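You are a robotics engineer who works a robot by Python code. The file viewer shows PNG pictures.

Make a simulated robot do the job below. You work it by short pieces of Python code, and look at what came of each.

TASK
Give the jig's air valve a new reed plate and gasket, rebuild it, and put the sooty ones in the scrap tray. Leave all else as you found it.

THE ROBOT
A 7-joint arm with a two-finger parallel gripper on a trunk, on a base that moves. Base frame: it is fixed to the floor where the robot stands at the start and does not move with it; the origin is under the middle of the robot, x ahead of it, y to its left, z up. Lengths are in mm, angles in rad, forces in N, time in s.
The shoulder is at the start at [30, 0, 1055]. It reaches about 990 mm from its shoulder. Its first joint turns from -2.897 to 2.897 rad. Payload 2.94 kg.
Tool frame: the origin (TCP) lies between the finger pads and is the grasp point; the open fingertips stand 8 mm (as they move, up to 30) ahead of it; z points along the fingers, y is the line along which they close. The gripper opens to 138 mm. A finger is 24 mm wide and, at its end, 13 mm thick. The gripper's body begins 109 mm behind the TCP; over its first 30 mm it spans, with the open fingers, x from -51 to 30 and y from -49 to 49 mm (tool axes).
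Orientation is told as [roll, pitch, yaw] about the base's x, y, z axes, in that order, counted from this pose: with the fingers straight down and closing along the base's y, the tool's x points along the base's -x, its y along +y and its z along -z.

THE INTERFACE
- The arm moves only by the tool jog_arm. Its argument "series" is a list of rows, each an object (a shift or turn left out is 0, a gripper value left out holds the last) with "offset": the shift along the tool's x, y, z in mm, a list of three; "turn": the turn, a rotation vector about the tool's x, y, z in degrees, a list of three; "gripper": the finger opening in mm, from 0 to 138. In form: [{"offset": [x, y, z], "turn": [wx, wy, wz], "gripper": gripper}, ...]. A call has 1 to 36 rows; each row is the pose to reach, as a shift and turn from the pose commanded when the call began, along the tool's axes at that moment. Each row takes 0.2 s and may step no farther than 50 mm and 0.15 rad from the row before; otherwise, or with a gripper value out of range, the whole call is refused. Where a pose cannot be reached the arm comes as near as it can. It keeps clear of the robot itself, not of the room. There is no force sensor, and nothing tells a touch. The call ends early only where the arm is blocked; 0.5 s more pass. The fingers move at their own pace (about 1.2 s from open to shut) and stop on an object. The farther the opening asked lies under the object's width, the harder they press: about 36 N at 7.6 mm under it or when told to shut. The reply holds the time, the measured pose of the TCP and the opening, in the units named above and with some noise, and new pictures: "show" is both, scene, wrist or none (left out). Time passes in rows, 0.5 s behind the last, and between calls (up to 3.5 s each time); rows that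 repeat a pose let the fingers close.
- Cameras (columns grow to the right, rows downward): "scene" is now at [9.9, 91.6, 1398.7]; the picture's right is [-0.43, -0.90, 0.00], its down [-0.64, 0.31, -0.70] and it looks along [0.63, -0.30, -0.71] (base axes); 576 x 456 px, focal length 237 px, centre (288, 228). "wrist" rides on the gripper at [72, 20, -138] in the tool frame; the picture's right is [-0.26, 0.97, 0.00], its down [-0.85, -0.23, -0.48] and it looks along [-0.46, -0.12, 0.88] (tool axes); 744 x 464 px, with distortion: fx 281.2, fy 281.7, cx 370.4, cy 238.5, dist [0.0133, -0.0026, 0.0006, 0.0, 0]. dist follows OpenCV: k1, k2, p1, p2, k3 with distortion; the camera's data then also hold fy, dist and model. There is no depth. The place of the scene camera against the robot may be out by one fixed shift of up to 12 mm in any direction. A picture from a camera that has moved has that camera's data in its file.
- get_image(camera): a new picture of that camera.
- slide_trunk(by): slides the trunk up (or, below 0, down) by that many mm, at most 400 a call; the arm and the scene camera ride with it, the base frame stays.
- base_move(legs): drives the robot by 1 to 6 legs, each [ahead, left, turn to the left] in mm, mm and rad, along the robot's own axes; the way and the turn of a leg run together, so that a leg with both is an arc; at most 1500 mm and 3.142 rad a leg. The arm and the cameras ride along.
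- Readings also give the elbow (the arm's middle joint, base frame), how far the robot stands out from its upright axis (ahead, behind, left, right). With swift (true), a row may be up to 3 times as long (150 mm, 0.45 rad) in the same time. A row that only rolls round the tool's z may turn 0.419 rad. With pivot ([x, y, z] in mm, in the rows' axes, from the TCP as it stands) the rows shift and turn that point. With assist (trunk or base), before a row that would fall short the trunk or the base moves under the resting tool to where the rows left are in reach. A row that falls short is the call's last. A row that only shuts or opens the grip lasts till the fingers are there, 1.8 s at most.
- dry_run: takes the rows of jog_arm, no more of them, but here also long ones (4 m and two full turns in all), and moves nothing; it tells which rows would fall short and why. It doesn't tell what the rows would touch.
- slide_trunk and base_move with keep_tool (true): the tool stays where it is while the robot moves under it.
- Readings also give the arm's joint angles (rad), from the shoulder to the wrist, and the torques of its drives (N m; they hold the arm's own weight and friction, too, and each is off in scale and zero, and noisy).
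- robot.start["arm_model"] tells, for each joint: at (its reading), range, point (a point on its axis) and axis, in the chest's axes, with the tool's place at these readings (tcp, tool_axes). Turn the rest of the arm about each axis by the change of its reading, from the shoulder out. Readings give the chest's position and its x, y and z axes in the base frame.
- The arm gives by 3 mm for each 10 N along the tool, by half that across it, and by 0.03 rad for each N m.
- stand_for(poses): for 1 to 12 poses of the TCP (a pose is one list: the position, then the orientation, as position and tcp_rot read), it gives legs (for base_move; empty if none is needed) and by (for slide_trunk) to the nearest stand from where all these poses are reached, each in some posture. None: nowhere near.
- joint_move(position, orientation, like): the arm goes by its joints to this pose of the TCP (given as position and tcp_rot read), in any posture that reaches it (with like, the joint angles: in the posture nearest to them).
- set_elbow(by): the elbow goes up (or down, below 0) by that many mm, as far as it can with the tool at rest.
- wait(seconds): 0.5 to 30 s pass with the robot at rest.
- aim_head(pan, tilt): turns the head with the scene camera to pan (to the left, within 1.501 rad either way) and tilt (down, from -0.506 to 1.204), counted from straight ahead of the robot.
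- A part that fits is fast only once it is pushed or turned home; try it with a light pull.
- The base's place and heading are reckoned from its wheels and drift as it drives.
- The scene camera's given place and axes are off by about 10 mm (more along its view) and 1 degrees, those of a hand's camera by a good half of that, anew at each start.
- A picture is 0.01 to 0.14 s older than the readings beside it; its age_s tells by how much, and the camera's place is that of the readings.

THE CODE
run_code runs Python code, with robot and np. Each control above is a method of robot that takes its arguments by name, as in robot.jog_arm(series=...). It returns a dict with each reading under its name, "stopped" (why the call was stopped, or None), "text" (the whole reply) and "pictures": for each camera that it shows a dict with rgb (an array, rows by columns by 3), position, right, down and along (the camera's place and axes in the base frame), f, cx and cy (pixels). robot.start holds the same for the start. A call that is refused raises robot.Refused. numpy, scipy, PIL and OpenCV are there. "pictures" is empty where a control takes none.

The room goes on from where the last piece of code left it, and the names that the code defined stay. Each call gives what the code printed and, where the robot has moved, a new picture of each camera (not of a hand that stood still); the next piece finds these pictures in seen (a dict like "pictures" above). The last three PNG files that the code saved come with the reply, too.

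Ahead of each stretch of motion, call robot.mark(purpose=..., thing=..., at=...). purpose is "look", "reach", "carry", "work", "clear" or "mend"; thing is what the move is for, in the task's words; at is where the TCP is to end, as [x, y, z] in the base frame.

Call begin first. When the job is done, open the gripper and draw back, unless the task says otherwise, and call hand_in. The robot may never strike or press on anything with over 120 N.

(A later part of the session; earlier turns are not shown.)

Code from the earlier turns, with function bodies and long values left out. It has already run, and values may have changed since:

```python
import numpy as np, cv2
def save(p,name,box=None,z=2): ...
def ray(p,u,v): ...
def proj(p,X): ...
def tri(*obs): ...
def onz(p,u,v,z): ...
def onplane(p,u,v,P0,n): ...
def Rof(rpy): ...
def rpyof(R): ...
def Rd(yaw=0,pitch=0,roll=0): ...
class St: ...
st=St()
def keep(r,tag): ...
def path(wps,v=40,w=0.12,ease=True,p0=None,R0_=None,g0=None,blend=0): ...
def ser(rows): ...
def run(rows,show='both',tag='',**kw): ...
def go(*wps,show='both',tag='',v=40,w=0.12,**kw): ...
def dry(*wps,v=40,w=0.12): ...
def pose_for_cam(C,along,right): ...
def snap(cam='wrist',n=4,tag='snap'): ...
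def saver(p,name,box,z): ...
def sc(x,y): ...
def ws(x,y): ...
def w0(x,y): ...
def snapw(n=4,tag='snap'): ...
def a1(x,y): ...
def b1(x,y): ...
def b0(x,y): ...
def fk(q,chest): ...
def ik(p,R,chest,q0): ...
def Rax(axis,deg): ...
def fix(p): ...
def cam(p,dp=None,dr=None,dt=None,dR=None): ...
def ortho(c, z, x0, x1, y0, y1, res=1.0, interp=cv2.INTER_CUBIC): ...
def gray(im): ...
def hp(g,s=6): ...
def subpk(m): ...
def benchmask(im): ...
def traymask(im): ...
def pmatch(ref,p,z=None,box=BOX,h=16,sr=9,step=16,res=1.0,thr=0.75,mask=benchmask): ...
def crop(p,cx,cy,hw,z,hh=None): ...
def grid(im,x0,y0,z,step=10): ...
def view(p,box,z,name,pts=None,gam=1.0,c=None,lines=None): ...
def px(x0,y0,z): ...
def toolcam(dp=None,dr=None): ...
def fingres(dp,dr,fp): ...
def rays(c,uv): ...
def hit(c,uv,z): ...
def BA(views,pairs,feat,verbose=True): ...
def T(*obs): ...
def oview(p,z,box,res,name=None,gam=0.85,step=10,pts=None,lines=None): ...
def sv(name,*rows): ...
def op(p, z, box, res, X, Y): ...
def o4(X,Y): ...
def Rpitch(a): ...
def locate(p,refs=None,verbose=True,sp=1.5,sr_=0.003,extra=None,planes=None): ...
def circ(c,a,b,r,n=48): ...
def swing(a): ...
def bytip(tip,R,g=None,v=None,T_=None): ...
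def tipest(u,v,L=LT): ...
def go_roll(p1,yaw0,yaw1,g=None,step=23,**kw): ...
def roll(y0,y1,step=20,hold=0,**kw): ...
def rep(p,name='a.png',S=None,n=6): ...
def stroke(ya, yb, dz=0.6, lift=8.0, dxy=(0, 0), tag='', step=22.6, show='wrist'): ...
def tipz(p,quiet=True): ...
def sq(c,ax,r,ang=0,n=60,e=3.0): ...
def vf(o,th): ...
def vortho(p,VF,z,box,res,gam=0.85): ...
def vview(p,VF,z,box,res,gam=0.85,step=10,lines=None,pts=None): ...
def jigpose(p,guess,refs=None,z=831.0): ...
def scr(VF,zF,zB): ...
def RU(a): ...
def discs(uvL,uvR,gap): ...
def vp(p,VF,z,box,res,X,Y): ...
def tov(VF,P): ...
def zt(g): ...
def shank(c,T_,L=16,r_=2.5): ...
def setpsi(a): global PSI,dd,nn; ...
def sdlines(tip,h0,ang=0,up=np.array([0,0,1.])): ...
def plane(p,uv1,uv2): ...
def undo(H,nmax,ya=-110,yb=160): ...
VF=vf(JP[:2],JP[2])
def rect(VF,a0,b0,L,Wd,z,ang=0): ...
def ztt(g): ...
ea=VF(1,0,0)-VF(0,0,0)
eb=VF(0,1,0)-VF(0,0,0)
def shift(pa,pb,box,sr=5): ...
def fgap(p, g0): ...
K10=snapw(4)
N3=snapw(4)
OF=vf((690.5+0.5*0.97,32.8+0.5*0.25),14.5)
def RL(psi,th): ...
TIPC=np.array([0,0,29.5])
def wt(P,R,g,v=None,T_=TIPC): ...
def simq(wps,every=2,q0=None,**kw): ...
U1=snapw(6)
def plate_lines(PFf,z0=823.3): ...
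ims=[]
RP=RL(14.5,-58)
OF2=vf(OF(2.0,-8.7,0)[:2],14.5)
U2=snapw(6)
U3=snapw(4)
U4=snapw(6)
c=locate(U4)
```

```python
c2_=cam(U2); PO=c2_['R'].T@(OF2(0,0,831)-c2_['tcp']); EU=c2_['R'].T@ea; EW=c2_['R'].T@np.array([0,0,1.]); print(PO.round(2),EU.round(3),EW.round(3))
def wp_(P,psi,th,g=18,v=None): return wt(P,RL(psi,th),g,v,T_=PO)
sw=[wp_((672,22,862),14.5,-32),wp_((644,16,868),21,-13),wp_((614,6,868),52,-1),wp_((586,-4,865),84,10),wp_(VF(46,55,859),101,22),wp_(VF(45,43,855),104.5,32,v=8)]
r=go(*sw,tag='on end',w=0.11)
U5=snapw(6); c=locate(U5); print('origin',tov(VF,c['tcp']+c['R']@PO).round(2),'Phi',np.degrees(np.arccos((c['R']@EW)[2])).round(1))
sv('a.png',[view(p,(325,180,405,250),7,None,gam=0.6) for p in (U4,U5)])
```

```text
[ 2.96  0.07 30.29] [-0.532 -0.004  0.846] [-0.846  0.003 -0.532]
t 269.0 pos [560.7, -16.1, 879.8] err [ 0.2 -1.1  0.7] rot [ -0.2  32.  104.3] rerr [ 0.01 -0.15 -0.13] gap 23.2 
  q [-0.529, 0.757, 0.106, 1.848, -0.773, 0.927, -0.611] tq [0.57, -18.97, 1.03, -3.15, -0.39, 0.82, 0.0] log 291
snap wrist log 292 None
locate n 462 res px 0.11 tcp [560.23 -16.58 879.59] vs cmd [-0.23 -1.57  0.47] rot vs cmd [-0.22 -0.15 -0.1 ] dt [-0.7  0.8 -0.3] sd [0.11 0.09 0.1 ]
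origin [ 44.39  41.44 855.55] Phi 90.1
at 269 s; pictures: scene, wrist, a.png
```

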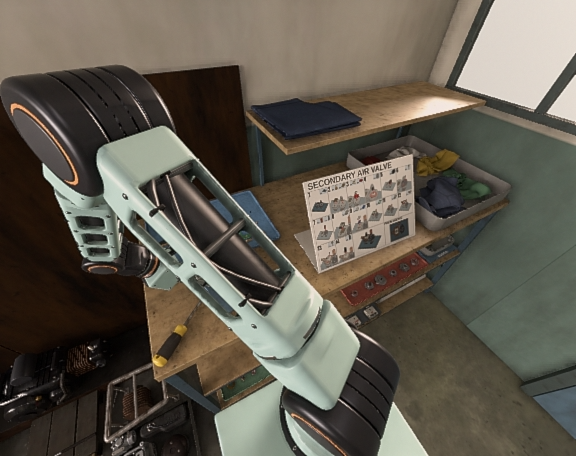

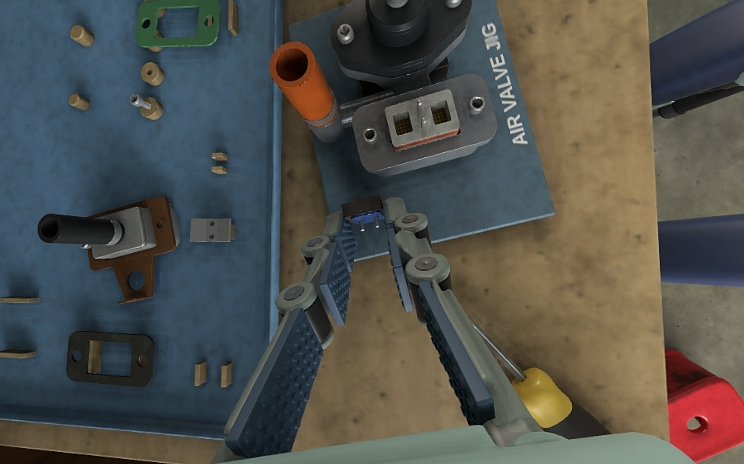

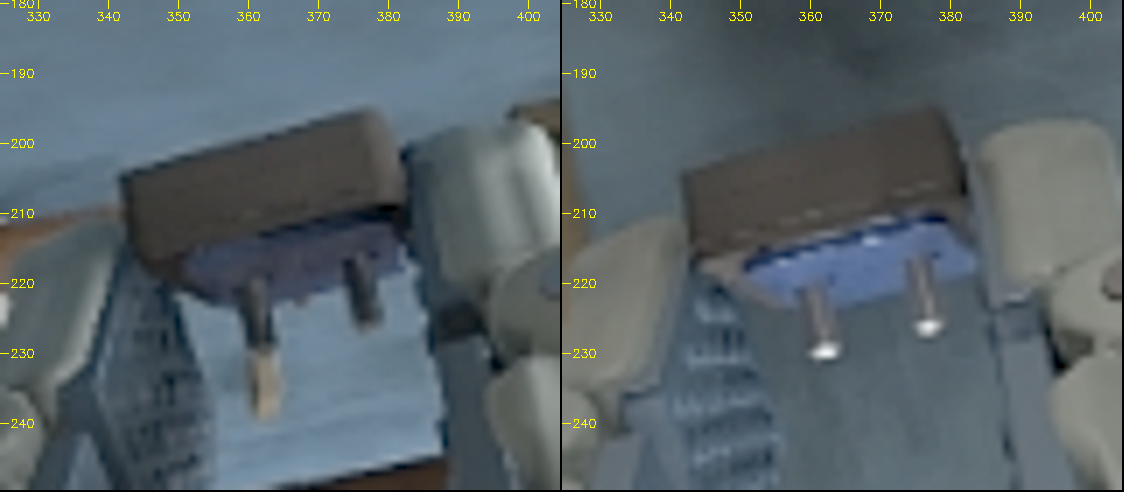

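```python
offv=np.array([-0.6,-1.5,0.8])
def pour(th,clr,bf=39.0):
    Ph=np.radians(58+th); H=max(18.65*np.sin(Ph),7.5*np.sin(Ph)-13*np.cos(Ph))+clr
    return wp_(VF(44.4-offv[0],bf-17*np.cos(Ph)-offv[1],831+H-offv[2]),104.5,th)
robot.mark(purpose='work',thing='reed: tip it off the old plate onto the jig base',at=pour(76,1.8)[0].tolist())
r=go(pour(38,3.5),pour(44,2.5),pour(50,2.2),tag='tip 108',w=0.07)
U6=snapw(6); c=locate(U6); Ph=np.arccos((c['R']@EW)[2]); o=tov(VF,c['tcp']+c['R']@PO); print('origin',o.round(2),'Phi',np.degrees(Ph).round(1),'clr',o[2]-831-18.65*np.sin(Ph))
sv('a.png',[view(p,(325,180,405,250),7,None,gam=0.6) for p in (U5,U6)])
```

```text
t 270.6 pos [556.3, -7.6, 869.1] err [-1.8 -1.6  1.8] rot [ -0.4  50.  104.4] rerr [ 0.1  -0.24  0.2 ] gap 23.2 
  q [-0.733, 0.951, 0.024, 1.696, -0.845, 1.176, -0.456] tq [0.42, -20.02, 0.34, -2.41, -0.45, 1.32, -0.05] log 294
snap wrist log 295 None
locate n 561 res px 0.09 tcp [556.77  -7.16 868.85] vs cmd [-1.37 -1.14  1.51] rot vs cmd [-0.17 -0.42  0.24] dt [ 0.3  0.8 -2. ] sd [0.11 0.08 0.12]
origin [ 43.61  44.91 851.76] Phi 108.1 clr 3.036116158396954
at 271 s; pictures: scene, wrist, a.png
```

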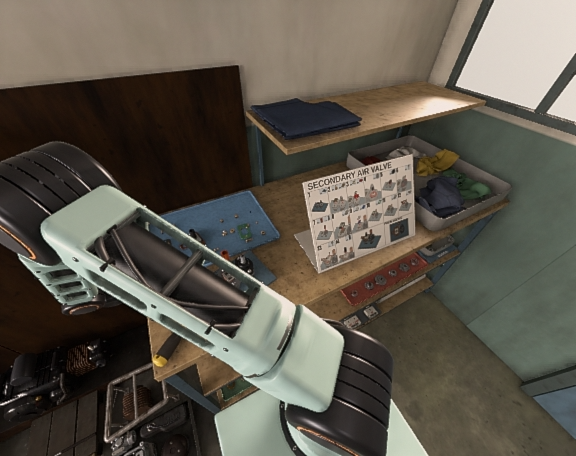

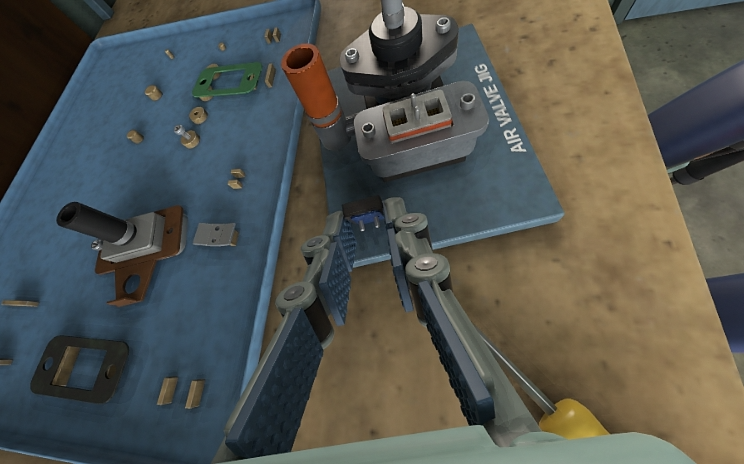

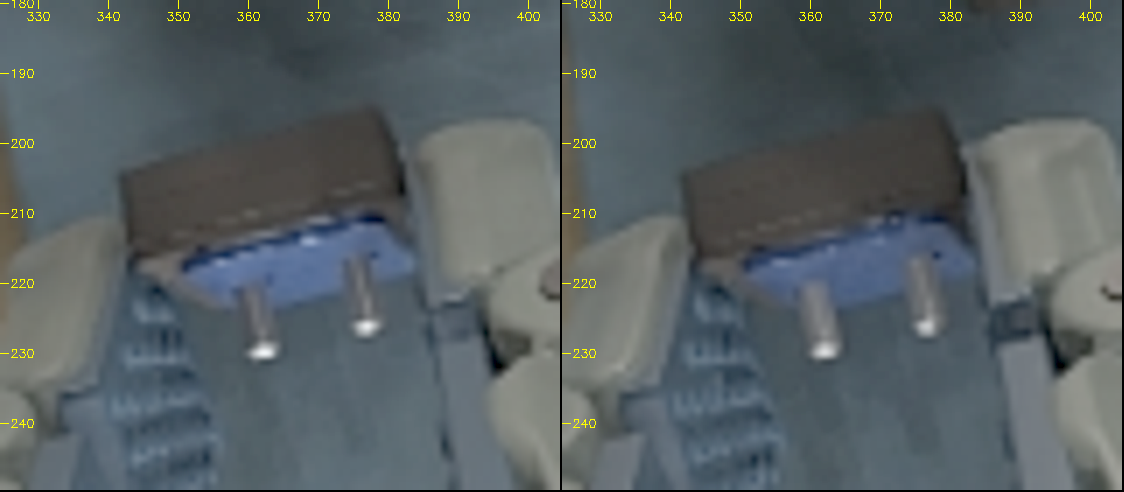

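```python
offv=np.array([-1.2,-0.9,1.7])
r=go(pour(55,1.8),pour(60,1.7),pour(65,1.7),pour(70,1.7),pour(73,1.7),pour(76,1.7),tag='tip 134',w=0.06)
U7=snapw(6); c=locate(U7); Ph=np.arccos((c['R']@EW)[2]); o=tov(VF,c['tcp']+c['R']@PO); print('origin',o.round(2),'Phi',np.degrees(Ph).round(1),'clr',o[2]-831-18.65*np.sin(Ph))
sv('a.png',[view(p,(325,180,405,260),7,None,gam=0.6) for p in (U6,U7)])
```

```text
t 273.1 pos [555.3, 3.6, 852.7] err [-0.7 -1.1  2.8] rot [ -0.3  76.4 104.3] rerr [-0.35 -0.16  0.11] gap 23.2 
  q [-0.911, 1.316, -0.079, 1.358, -0.867, 1.569, -0.414] tq [0.41, -19.81, 0.59, -2.3, -0.21, -0.12, 0.0] log 297
snap wrist log 298 None
locate n 702 res px 0.08 tcp [554.8    3.72 852.42] vs cmd [-1.17 -1.02  2.54] rot vs cmd [-0.57 -0.3   0.17] dt [-1.1  0.5 -1.8] sd [0.13 0.12 0.13]
origin [ 44.31  50.97 848.3 ] Phi 134.5 clr 3.984743808871327
at 273 s; pictures: scene, wrist, a.png
```

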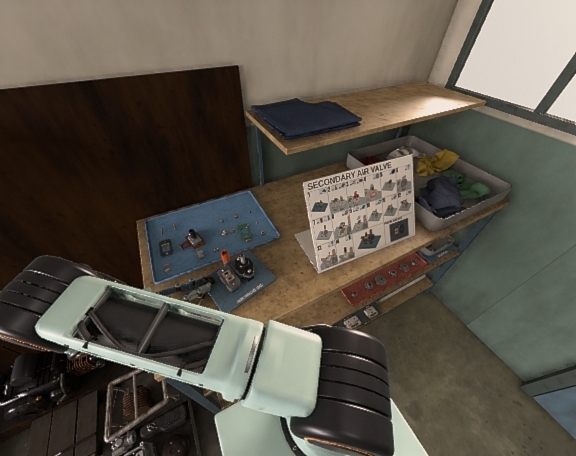

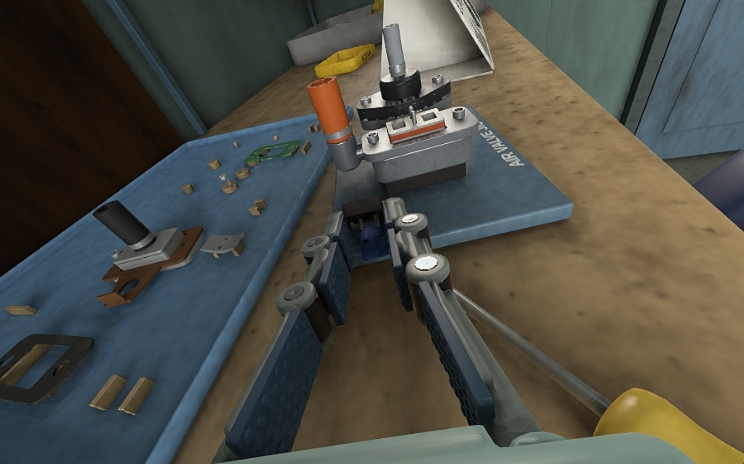

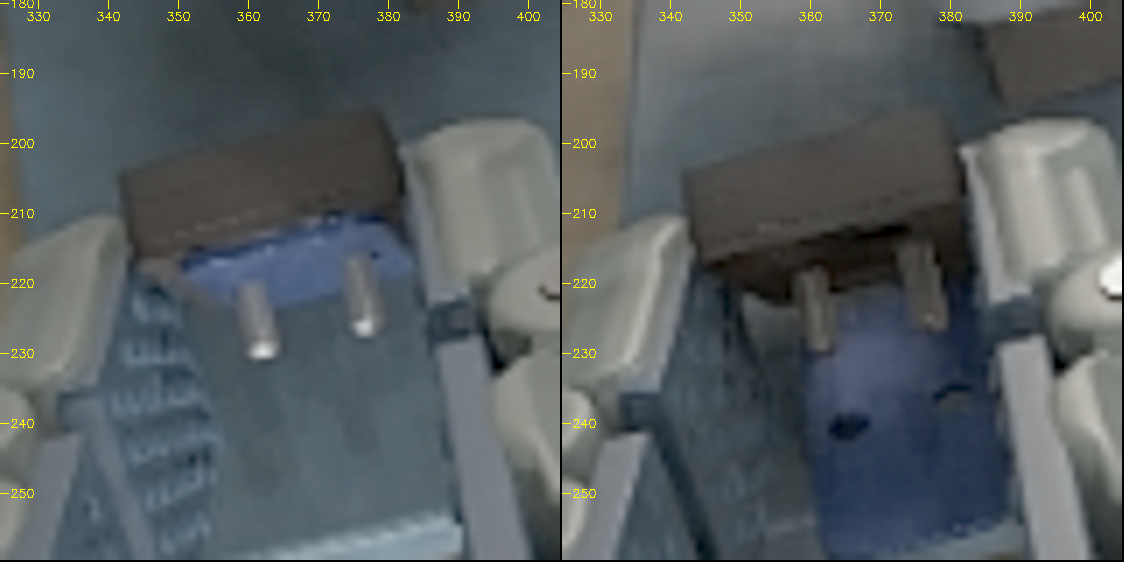

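```python
sv('a.png',[vview(U7,VF,832,(15,70,30,95),10,gam=0.6,lines=[np.array([VF(15,67,831),VF(75,67,831)])]),view(U7,(335,205,415,285),7,None,gam=0.6)])
c=cam(U7)
for uv in ((365.3,240.2),(380.6,235.8)): print(tov(VF,hit(c,uv,832)[0]).round(1))
```

```text
[ 50.1  55.1 832. ]
[ 39.5  54.3 832. ]
at 273 s; pictures: a.png
```

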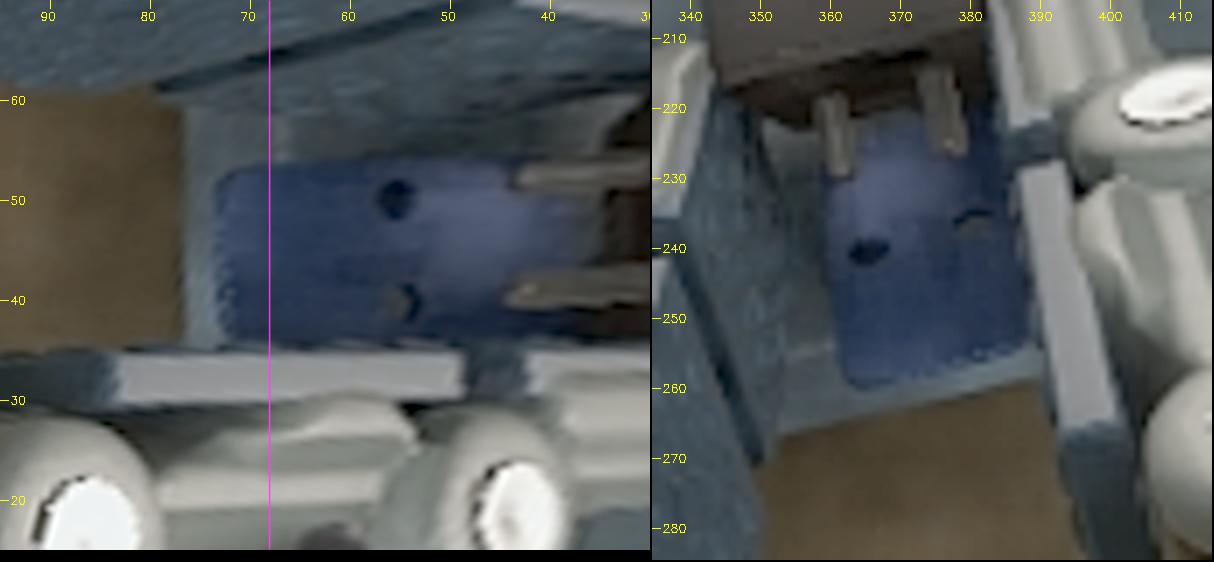

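```python
robot.mark(purpose='work',thing='reed: nudge its end out over the step with the old plate',at=wp_(VF(45,50,849),104.5,45)[0].tolist())
r=go(wp_(VF(45.4,49,848.5),104.5,69),wp_(VF(45.5,45,851),104.5,58),wp_(VF(45.5,40,852.3),104.5,48),wp_(VF(45.5,38.3,852),104.5,45),tag='behind reed',w=0.1)
U8=snapw(6); c=locate(U8); Ph=np.arccos((c['R']@EW)[2]); o=tov(VF,c['tcp']+c['R']@PO); print('origin',o.round(2),'Phi',np.degrees(Ph).round(1),'edge',tov(VF,c['tcp']+c['R']@(PO+18.65*EU)).round(2))
sv('a.png',[vview(U8,VF,832,(15,70,20,90),10,gam=0.6,lines=[np.array([VF(15,67,831),VF(75,67,831)])])])
```

```text
t 275.0 pos [561.0, -14.4, 873.0] err [0.1 0.2 1.7] rot [1.000e-01 4.500e+01 1.047e+02] rerr [-0.04  0.03  0.2 ] gap 23.2 
  q [-0.677, 0.888, 0.037, 1.751, -0.833, 1.096, -0.499] tq [0.51, -18.63, 0.11, -3.17, -0.58, 1.37, 0.0] log 300
snap wrist log 301 None
locate n 566 res px 0.11 tcp [559.84 -16.24 873.43] vs cmd [-1.04 -1.59  2.1 ] rot vs cmd [-0.22 -0.03  0.2 ] dt [-2.2 -1.9 -0.5] sd [0.11 0.09 0.11]
origin [ 44.16  36.94 854.19] Phi 103.0 edge [ 44.24  32.73 836.03]
at 275 s; pictures: scene, wrist, a.png
```

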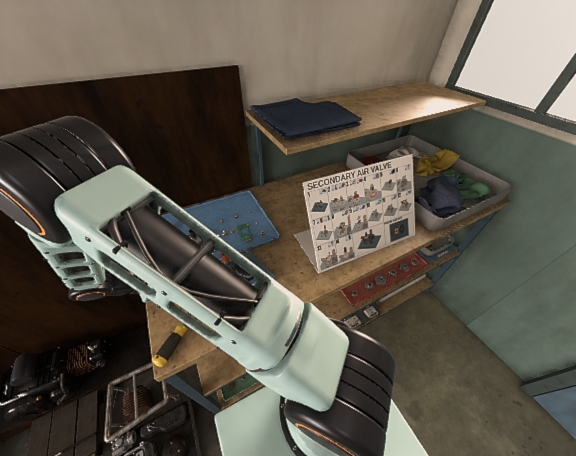

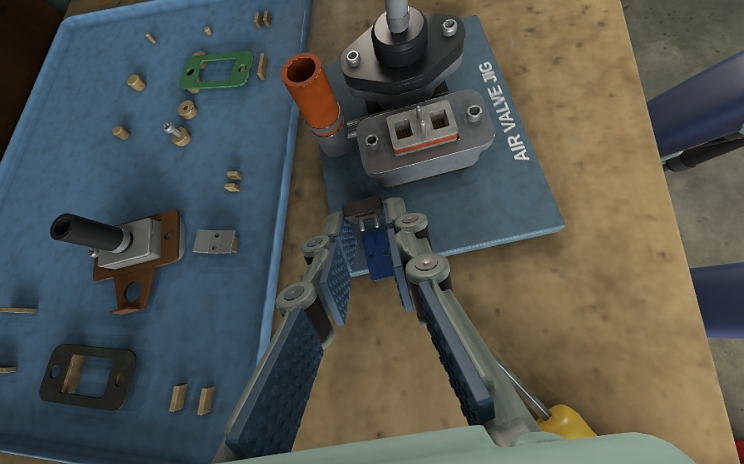

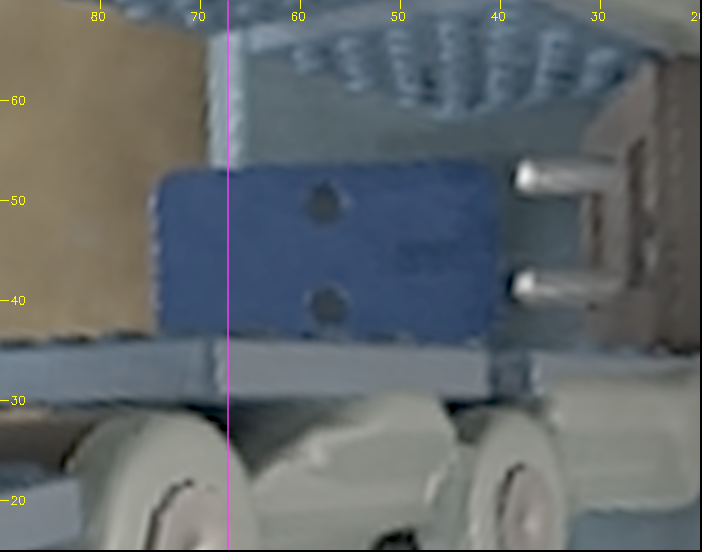

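```python
r=go(wp_(VF(45.8,42.5,848),104.5,45,v=3),wp_(VF(45.8,44.5,846.3),104.5,45,v=1.5),wp_(VF(45.8,51.0,846.3),104.5,45,v=1.7),tag='reed nudged')
U9=snapw(6); c=locate(U9); Ph=np.arccos((c['R']@EW)[2]); o=tov(VF,c['tcp']+c['R']@PO); print('origin',o.round(2),'Phi',np.degrees(Ph).round(1),'edge',tov(VF,c['tcp']+c['R']@(PO+18.65*EU)).round(2))
sv('a.png',[vview(U9,VF,832,(15,70,20,90),10,gam=0.6,lines=[np.array([VF(15,67,831),VF(75,67,831)])])])
```

```text
t 276.9 pos [556.5, -5.2, 867.7] err [-1.5 -2.9  2.1] rot [1.000e-01 4.560e+01 1.045e+02] rerr [-0.6  -0.11 -0.03] gap 23.2 
  q [-0.696, 0.913, 0.042, 1.721, -0.826, 1.119, -0.489] tq [0.06, -18.93, 1.32, -2.8, -0.19, 0.13, -0.04] log 303
snap wrist log 304 None
locate n 519 res px 0.12 tcp [557.46  -5.28 867.96] vs cmd [-0.54 -3.01  2.33] rot vs cmd [-0.77 -0.23  0.12] dt [-0.9 -1.7 -0.9] sd [0.11 0.08 0.11]
origin [ 44.59  47.95 848.97] Phi 103.6 edge [ 44.67  43.55 830.84]
at 277 s; pictures: scene, wrist, a.png
```

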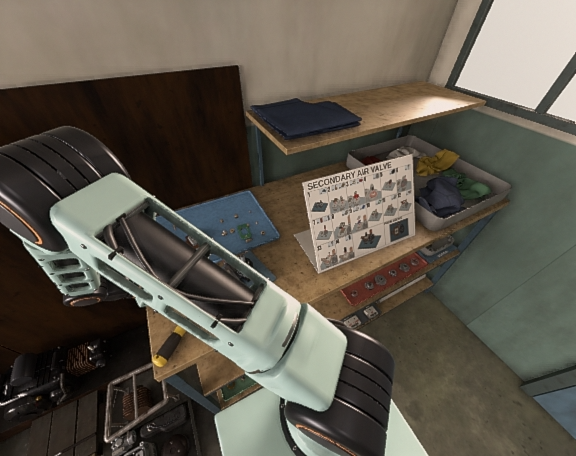

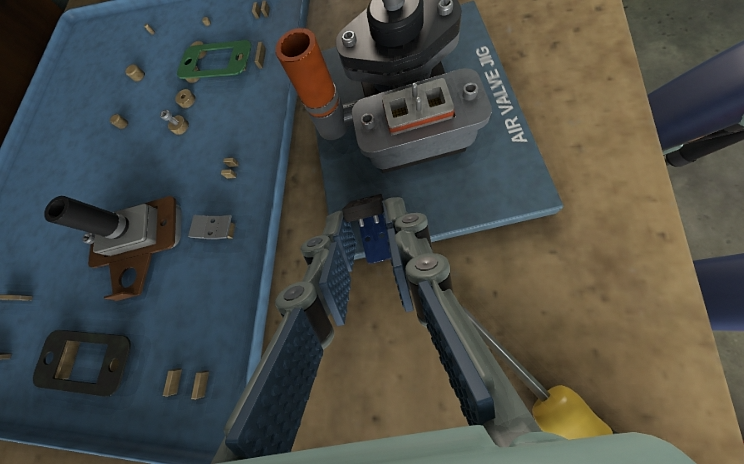

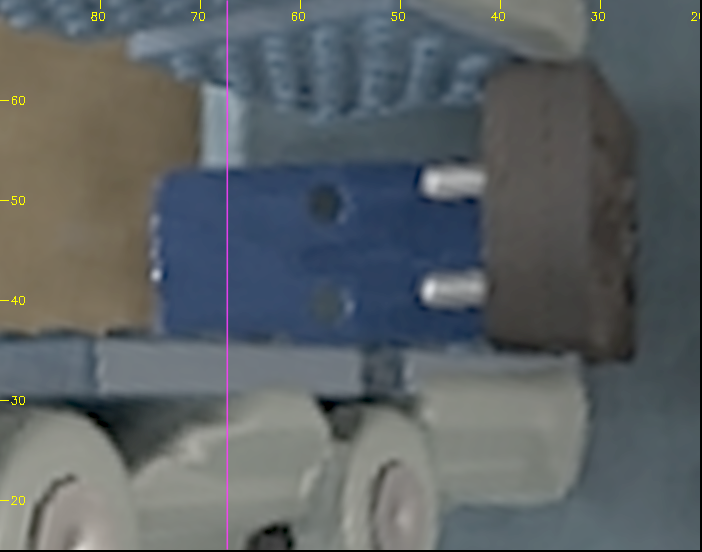

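```python
def plate_tool_lines(c,PO,EU,EW):
    EV=np.cross(EW,EU); W=lambda u,v,w: c['tcp']+c['R']@(PO+u*EU+v*EV+w*EW)
    L=[np.array([W(u,v,w) for u,v in ((-18.65,-11.65),(18.65,-11.65),(18.65,11.65),(-18.65,11.65),(-18.65,-11.65))]) for w in (0,-7.7)]
    for v in (-5.1,5.1): L.append(np.array([W(0,v,0),W(0,v,8)]))
    return L
def pivoted(ang,du=0,piv=(-8,-2.5)):
    P0=PO+du*EU; pv=PO+piv[0]*EU+piv[1]*EW; Rr=Rax(np.cross(EW,EU),ang)
    return pv+Rr@(P0-pv),Rr@EU,Rr@EW
c8,c9=cam(U8),cam(U9)
sv('a.png',[view(U8,(330,185,400,245),8,None,gam=0.6),view(U9,(330,185,400,245),8,None,gam=0.6)],[view(U8,(330,185,400,245),8,None,gam=0.6,lines=plate_tool_lines(c8,PO,EU,EW)),view(U9,(330,185,400,245),8,None,gam=0.6,lines=plate_tool_lines(c9,*pivoted(20)))])
```

```text
at 277 s; pictures: a.png
```

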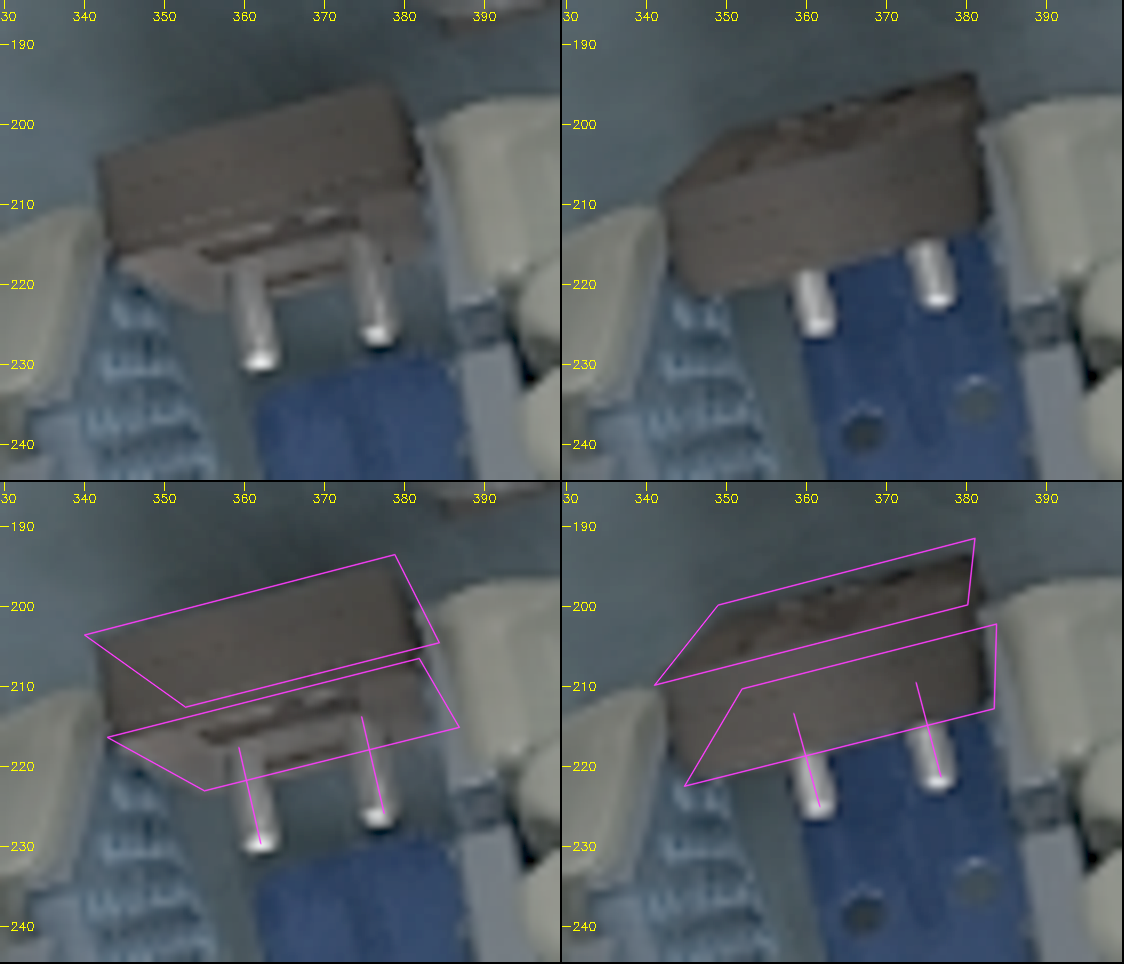

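```python
cd=c9['R'].T@(c9['tcp']+c9['R']@PO-c9['position']); cd/=np.linalg.norm(cd)
PO2,EU2,EW2=pivoted(20); 
for d in (0,2,3,4): print(d,tov(VF,c9['tcp']+c9['R']@(PO2+d*cd+18.65*EU2)).round(1))
r=go((st.p+eb*8.0,st.R,18,1.6),tag='reed nudged2')
U10=snapw(6); c=locate(U10); print('edge',tov(VF,c['tcp']+c['R']@(PO2+3*cd+18.65*EU2)).round(2))
sv('a.png',[vview(U10,VF,832,(15,70,20,90),8,gam=0.6,lines=[np.array([VF(15,67,831),VF(75,67,831)])]),view(U10,(330,185,400,245),7,None,gam=0.6,lines=plate_tool_lines(c,PO2+3*cd,EU2,EW2))])
```

```text
0 [ 44.7  34.7 833.8]
2 [ 45.   34.  831.9]
3 [ 45.1  33.6 831. ]
4 [ 45.2  33.2 830.1]
t 278.2 pos [555.5, 3.4, 867.3] err [-0.5 -2.1  1.7] rot [1.000e-01 4.540e+01 1.048e+02] rerr [-0.39 -0.02  0.21] gap 23.2 
  q [-0.703, 0.92, 0.051, 1.707, -0.817, 1.127, -0.487] tq [-0.58, -18.26, 1.19, -3.31, -0.26, 0.53, 0.02] log 306
snap wrist log 307 None
locate n 522 res px 0.1 tcp [555.57   2.91 867.09] vs cmd [-0.42 -2.55  1.46] rot vs cmd [-0.47 -0.16  0.21] dt [-0.1 -0.6 -1.2] sd [0.11 0.08 0.11]
edge [ 45.36  42.19 829.93]
at 278 s; pictures: scene, wrist, a.png
```

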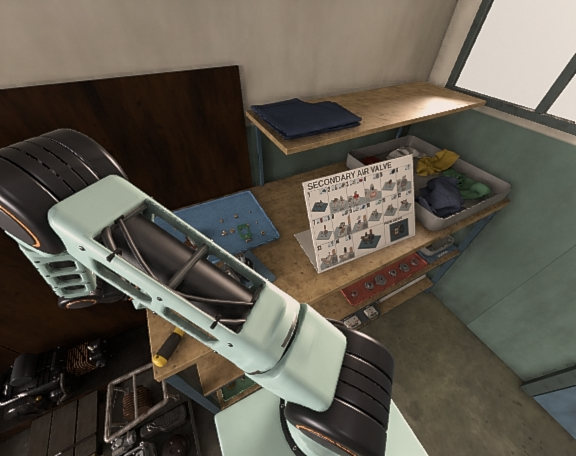

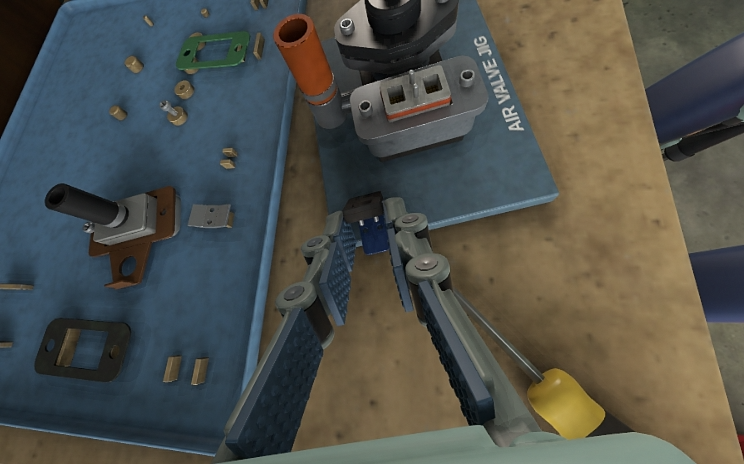

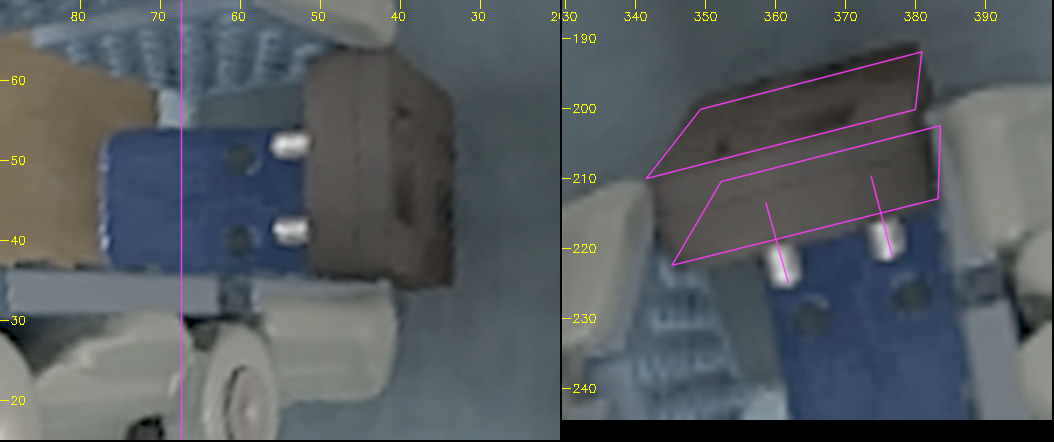

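```python
r=go((st.p+eb*2.2,st.R,18,1.1),(st.p+eb*1.8+[0,0,5],st.R,18,2.5),tag='reed nudged3',show='wrist')
U11=snapw(6); c=locate(U11)
ims=[view(U11,(330,185,400,245),7,None,gam=0.6,lines=plate_tool_lines(c,*(lambda x:(x[0]+3*cd,x[1],x[2]))(pivoted(an)))) for an in (24,28)]
sv('a.png',[vview(U11,VF,832,(15,70,20,90),8,gam=0.6,lines=[np.array([VF(15,67,831),VF(75,67,831)])])],ims)
```

```text
t 279.5 pos [555.1, 6.2, 871.6] err [-0.4 -1.   1. ] rot [  0.   45.1 104.7] rerr [-0.09 -0.02  0.18] gap 23.2 
  q [-0.703, 0.908, 0.054, 1.712, -0.812, 1.133, -0.492] tq [0.44, -19.43, 0.36, -3.28, -0.49, 1.38, -0.04] log 308
snap wrist log 309 None
locate n 532 res px 0.1 tcp [554.22   5.22 871.38] vs cmd [-1.33 -1.99  0.75] rot vs cmd [-0.21 -0.09  0.24] dt [-0.4  0.6 -0.7] sd [0.11 0.08 0.12]
at 280 s; pictures: scene, wrist, a.png
```

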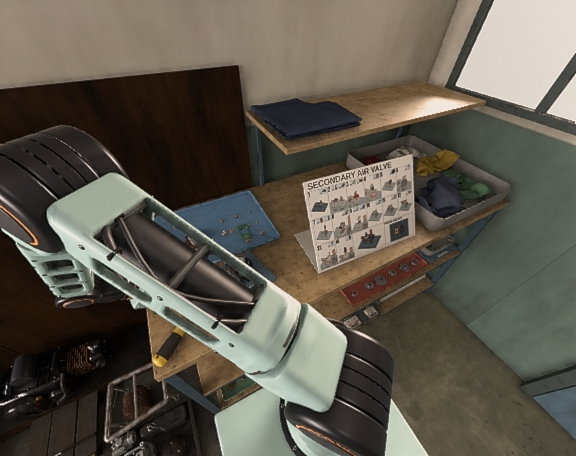

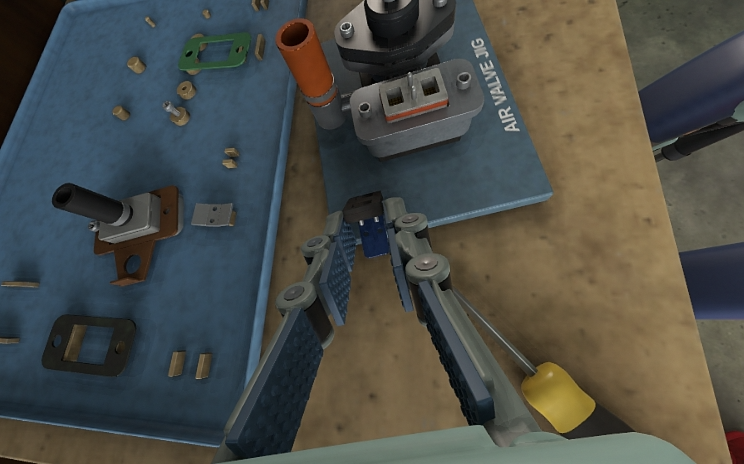

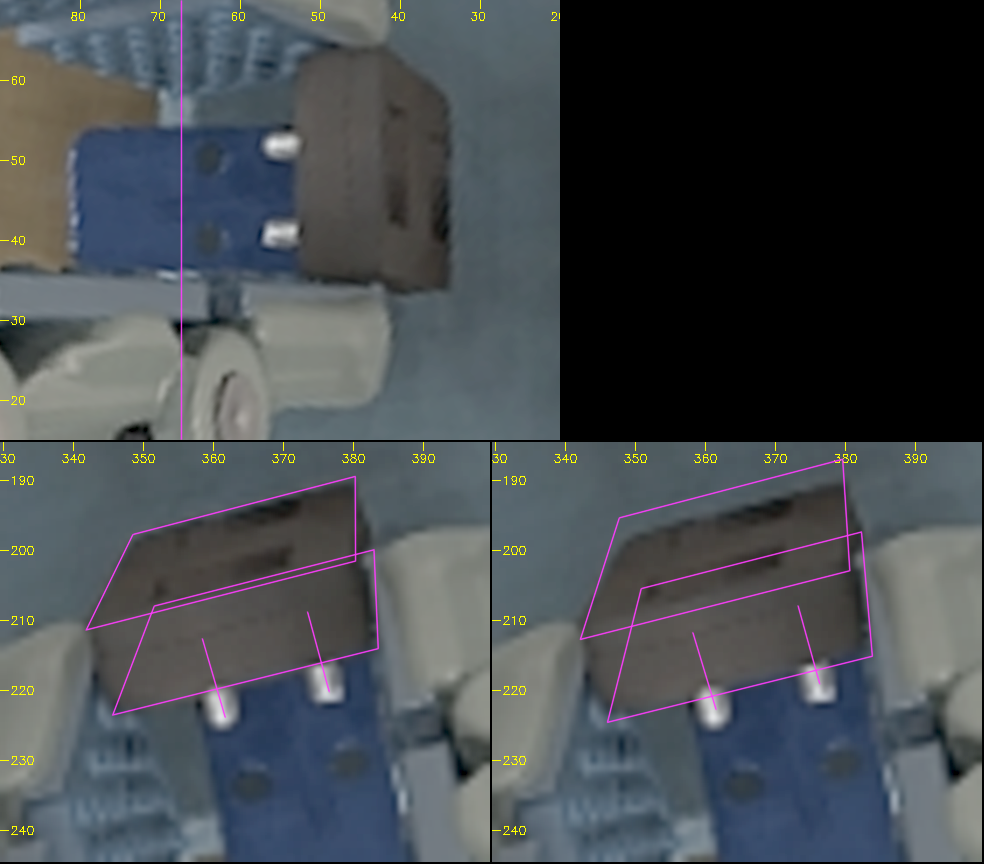

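```python
PO2,EU2,EW2=pivoted(23); PO2=PO2+3*cd; FOOT=PO2+18.65*EU2-3.85*EW2
print(FOOT.round(1),tov(VF,c['tcp']+c['R']@FOOT).round(1),np.degrees(np.arccos((RL(104.5,9)@EW2)[2])))
PS=np.array([690,35,823.3])
wf=lambda P,th,g=18,v=None: wt(P,RL(104.5,th),g,v,T_=FOOT)
robot.mark(purpose='carry',thing='sooty plate: park it in the parts tray',at=wf(PS,9)[0].tolist())
r=go(wf(VF(47,47,848),41),wf((620,-5,856),28),wf((675,27,850),13),wf(PS+[0,0,12],9,v=12),wf(PS+[0,0,3],9,v=4.5),tag='plate over tray')
U12=snapw(4); c=locate(U12); print('foot',(c['tcp']+c['R']@FOOT).round(2))
sv('a.png',[view(U12,(330,175,400,245),8,None,gam=0.6,lines=plate_tool_lines(c,PO2,EU2,EW2))])
```

```text
[ 5.3 -0.4 54.1] [ 44.7  40.6 837. ] 89.83043871674799
t 281.8 pos [684.4, 47.2, 880.5] err [-1.8 -0.9  1.6] rot [1.000e-01 8.800e+00 1.046e+02] rerr [0.16 0.1  0.11] gap 23.2 
  q [-0.23, 0.93, 0.307, 1.367, -0.494, 0.955, -1.1] tq [-0.15, -22.52, 2.32, -5.16, -0.3, 0.15, 0.07] log 311
snap wrist log 312 None
locate n 249 res px 0.11 tcp [684.88  47.09 881.53] vs cmd [-1.32 -1.04  2.6 ] rot vs cmd [-0.   -0.16  0.12] dt [0.9 1.4 1.8] sd [0.17 0.13 0.08]
foot [688.85  33.97 828.91]
at 282 s; pictures: scene, wrist, a.png
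```

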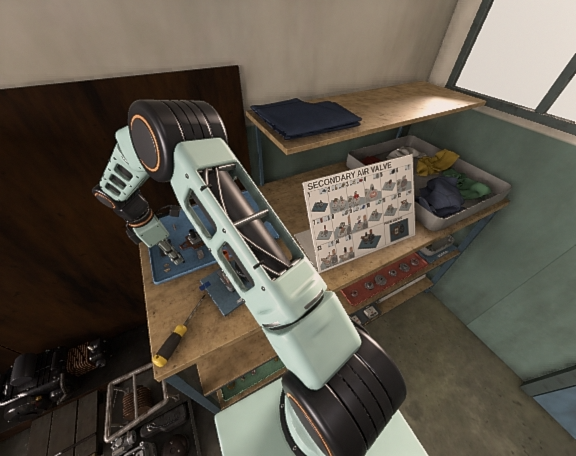

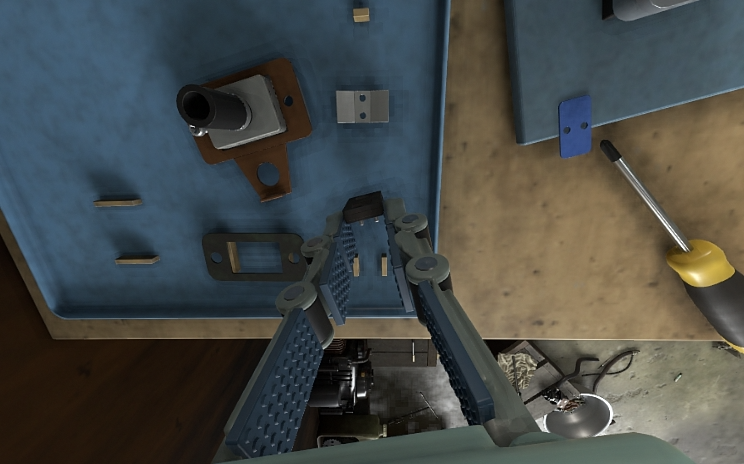

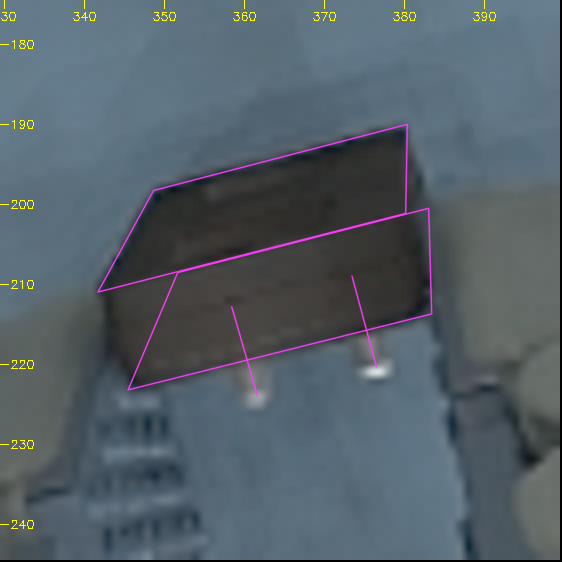

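```python
ims=[]
for p in (U12,N3,K10):
    ims.append(vview(p,VF,823,(-5,62,55,110),7,gam=0.7,lines=[rect(VF,45.05,63.9,18,34,832)]))
sv('a.png',ims)
for p in (U12,N3,K10): print(tov(VF,cam(p)['position']).round(1))
```

```text
[ 159.7   39.7 1026.3]
[ -73.3   19.7 1045.2]
[  21.5   71.  1039.1]
at 282 s; pictures: a.png
```

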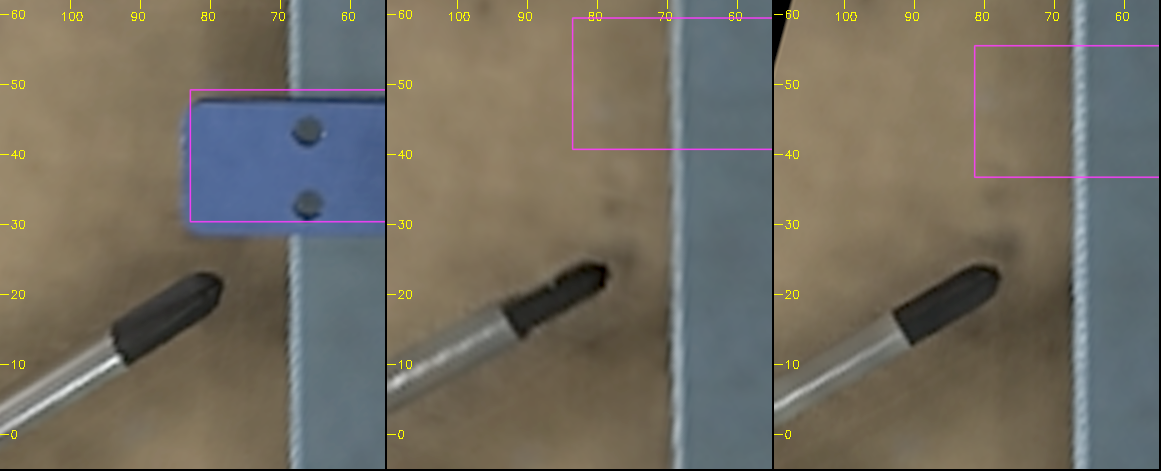

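```python
def vpx(p,F,a,b,z): return tuple(proj(cam(p),F(a,b,z))[0])
for (h1,h2) in (((50.1,63.7),(43.4,66)),((40.0,63.7),(32.9,66))):
    X=T((U11,vpx(U11,VF,*h1,832)),(U12,vpx(U12,VF,*h2,823))); print(X)
p1=st.p+[0,0,-6.3]
r=go((p1,st.R,18,1.6),(p1,st.R,18),(p1,st.R,32),tag='plate stood',show='wrist')
U13=st.W
RR=Rd(104.5)
robot.mark(purpose='reach',thing='reed, by its overhanging end',at=VF(45.05,80.3,857).tolist())
r=go((p1+[0,2,20],st.R,32,10),((650,34,902),RL(104.5,5),28,26),(VF(55,81,885),RR,22,28),(VF(45.5,81,872),RR,22,10),(VF(45.5,81,865),RR,22,4),tag='over reed end')
X1=snapw(6); c=locate(X1); print(tov(VF,c['tcp']).round(2))
sv('a.png',[vview(X1,VF,832,(15,75,35,100),9,gam=0.7,lines=[rect(VF,45.05,63.9,18,34,832)])])
```

```text
(array([564.3, -11. , 834.3]), [0.0, 0.0])
(array([554.6, -13.5, 834.2]), [0.1, 0.1])
t 283.3 pos [684.6, 47.4, 874.6] err [-1.6 -0.7  2. ] rot [-1.000e-01  8.800e+00  1.046e+02] rerr [ 0.19 -0.01  0.13] gap 31.7 
  q [-0.232, 0.942, 0.304, 1.363, -0.497, 0.946, -1.098] tq [0.36, -21.75, 2.5, -5.38, -0.2, 0.15, 0.02] log 313
t 286.2 pos [554.7, 2.1, 866.5] err [-1.3 -1.8  1.5] rot [1.000e-01 1.000e-01 1.047e+02] rerr [-0.07  0.04  0.18] gap 22.0 
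  q [-0.052, 0.681, 0.368, 1.963, -0.435, 0.574, -1.114] tq [0.26, -16.9, 2.59, -3.38, -0.02, -0.03, 0.03] log 315
snap wrist log 316 None
locate n 98 res px 0.08 tcp [555.1    1.71 865.37] vs cmd [-0.92 -2.2   0.37] rot vs cmd [-0.28 -0.19  0.24] dt [-0.1  0.6  0.3] sd [0.16 0.29 0.37]
[ 44.05  79.1  865.37]
at 286 s; pictures: scene, wrist, a.png
```

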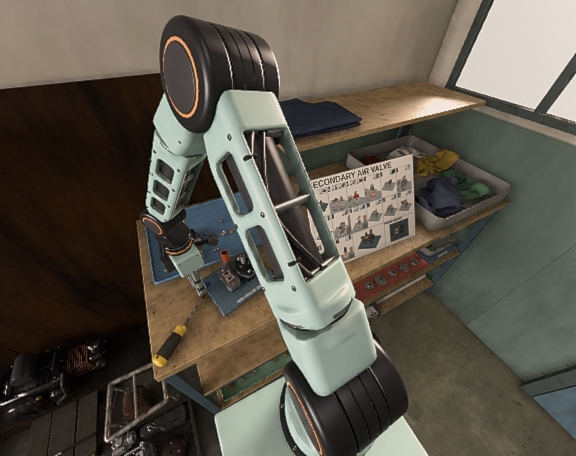

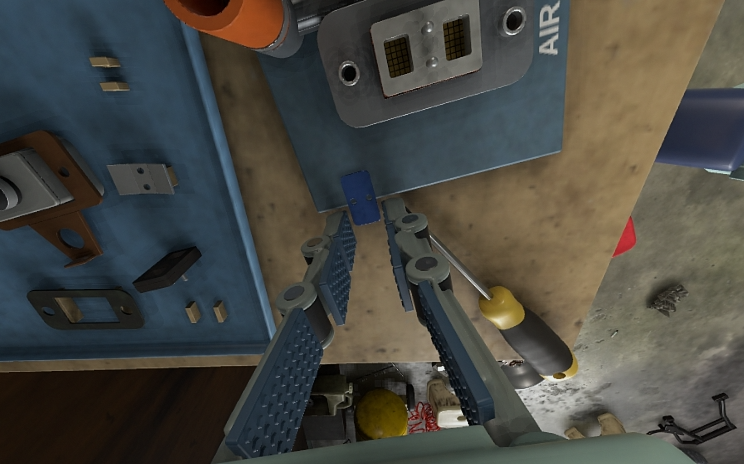

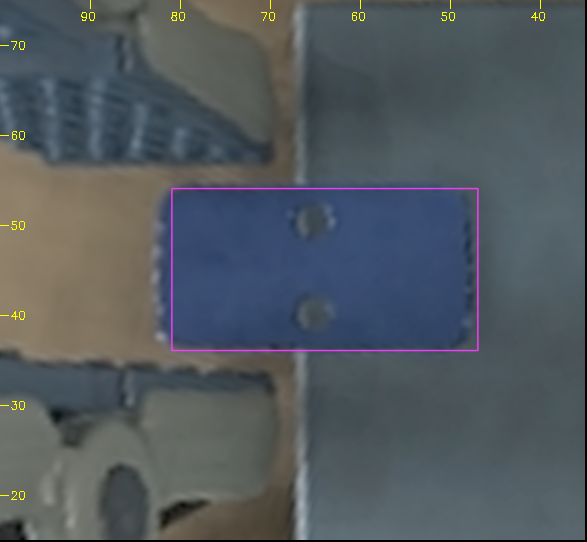

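```python
p1=st.p+ea*1.0+eb*1.5
r=go((p1+[0,0,-1.5],RR,22,1.3),(p1+[0,0,-7.0],RR,22,2),tag='at reed end',show='wrist')
X2=snapw(6); c=locate(X2); print(tov(VF,c['tcp']).round(2),'tip z',c['tcp'][2]-ztt(22))
sv('a.png',[vview(X2,VF,834.3,(15,75,35,100),9,gam=0.7,lines=[rect(VF,45.05,64.3,18,34,834.3)])])
```

```text
t 287.5 pos [556.7, 4.4, 858.7] err [ 0.1 -1.2  0.7] rot [-1.000e-01  1.000e-01  1.047e+02] rerr [-0.04 -0.07  0.18] gap 22.0 
  q [-0.065, 0.698, 0.36, 1.955, -0.442, 0.565, -1.105] tq [0.12, -16.9, 2.46, -3.72, -0.04, -0.03, 0.05] log 317
snap wrist log 318 None
code17:20: RuntimeWarning: overflow encountered in cast
  uv=proj(c,P).astype(np.float32); bad=((P-c['position'])@c['along'])<1; uv[bad]=-100
locate n 100 res px 0.07 tcp [556.59   4.3  858.96] vs cmd [-0.02 -1.31  0.96] rot vs cmd [-0.33 -0.14  0.27] dt [-1.3  0.1 -0.7] sd [0.15 0.32 0.43]
[ 46.15  81.23 858.96] tip z 829.5148220910912
at 288 s; pictures: scene, wrist, a.png
```

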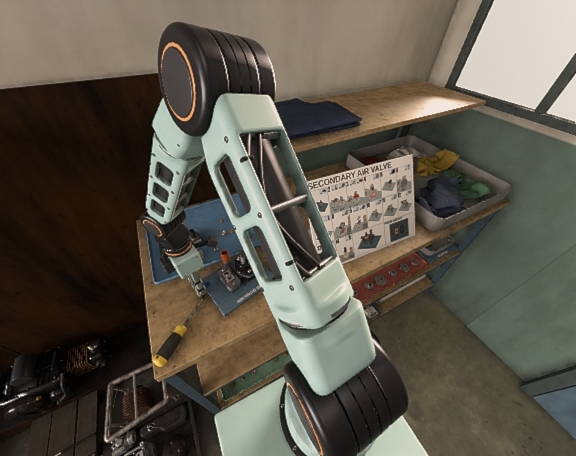

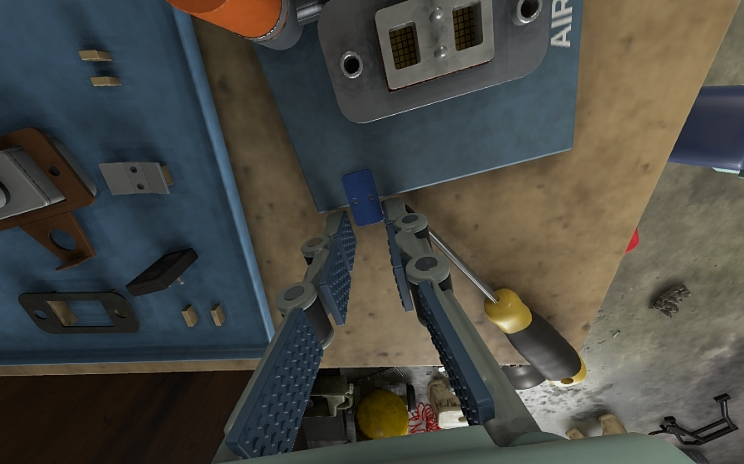

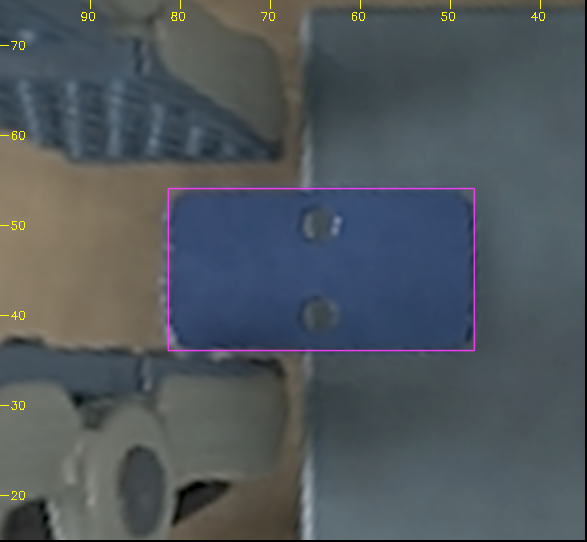

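```python
r=go((st.p,RR,13.5),tag='reed gripped',show='wrist')
X3=snapw(6); c=locate(X3)
robot.mark(purpose='carry',thing='reed',at=VF(17,0,908.5).tolist())
r=go((st.p+[0,0,3],RR,13.5,1.5),(st.p+[0,0,12],RR,13.5,5),tag='reed lifted')
X4=snapw(6); c=locate(X4)
sv('a.png',[view(p,(330,160,410,235),7,None,gam=0.6) for p in (X3,X4)])
```

```text
t 288.3 pos [555.9, 6.1, 860.4] err [-0.7  0.5  2.4] rot [-1.000e-01  2.000e-01  1.047e+02] rerr [-0.15 -0.1   0.18] gap 18.1 
  q [-0.066, 0.696, 0.36, 1.957, -0.442, 0.564, -1.101] tq [0.15, -16.87, 2.6, -3.59, -0.06, -0.07, 0.05] log 319
snap wrist log 320 None
locate n 100 res px 0.09 tcp [555.83   4.78 858.77] vs cmd [-0.78 -0.84  0.77] rot vs cmd [-0.34 -0.16  0.26] dt [-0.5 -0.8  0.4] sd [0.15 0.31 0.43]
t 289.4 pos [555.2, 4.7, 870.7] err [-1.4 -0.9  0.7] rot [-1.000e-01  1.000e-01  1.045e+02] rerr [-0.08 -0.14  0.01] gap 18.1 
  q [-0.052, 0.672, 0.375, 1.957, -0.428, 0.588, -1.114] tq [0.86, -16.38, 2.9, -4.03, 0.08, 0.12, -0.04] log 322
snap wrist log 323 None
locate n 100 res px 0.09 tcp [556.38   4.54 870.05] vs cmd [-0.23 -1.08  0.05] rot vs cmd [-0.25 -0.21  0.24] dt [-0.6 -0.4 -0. ] sd [0.18 0.29 0.37]
at 289 s; pictures: scene, wrist, a.png
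```

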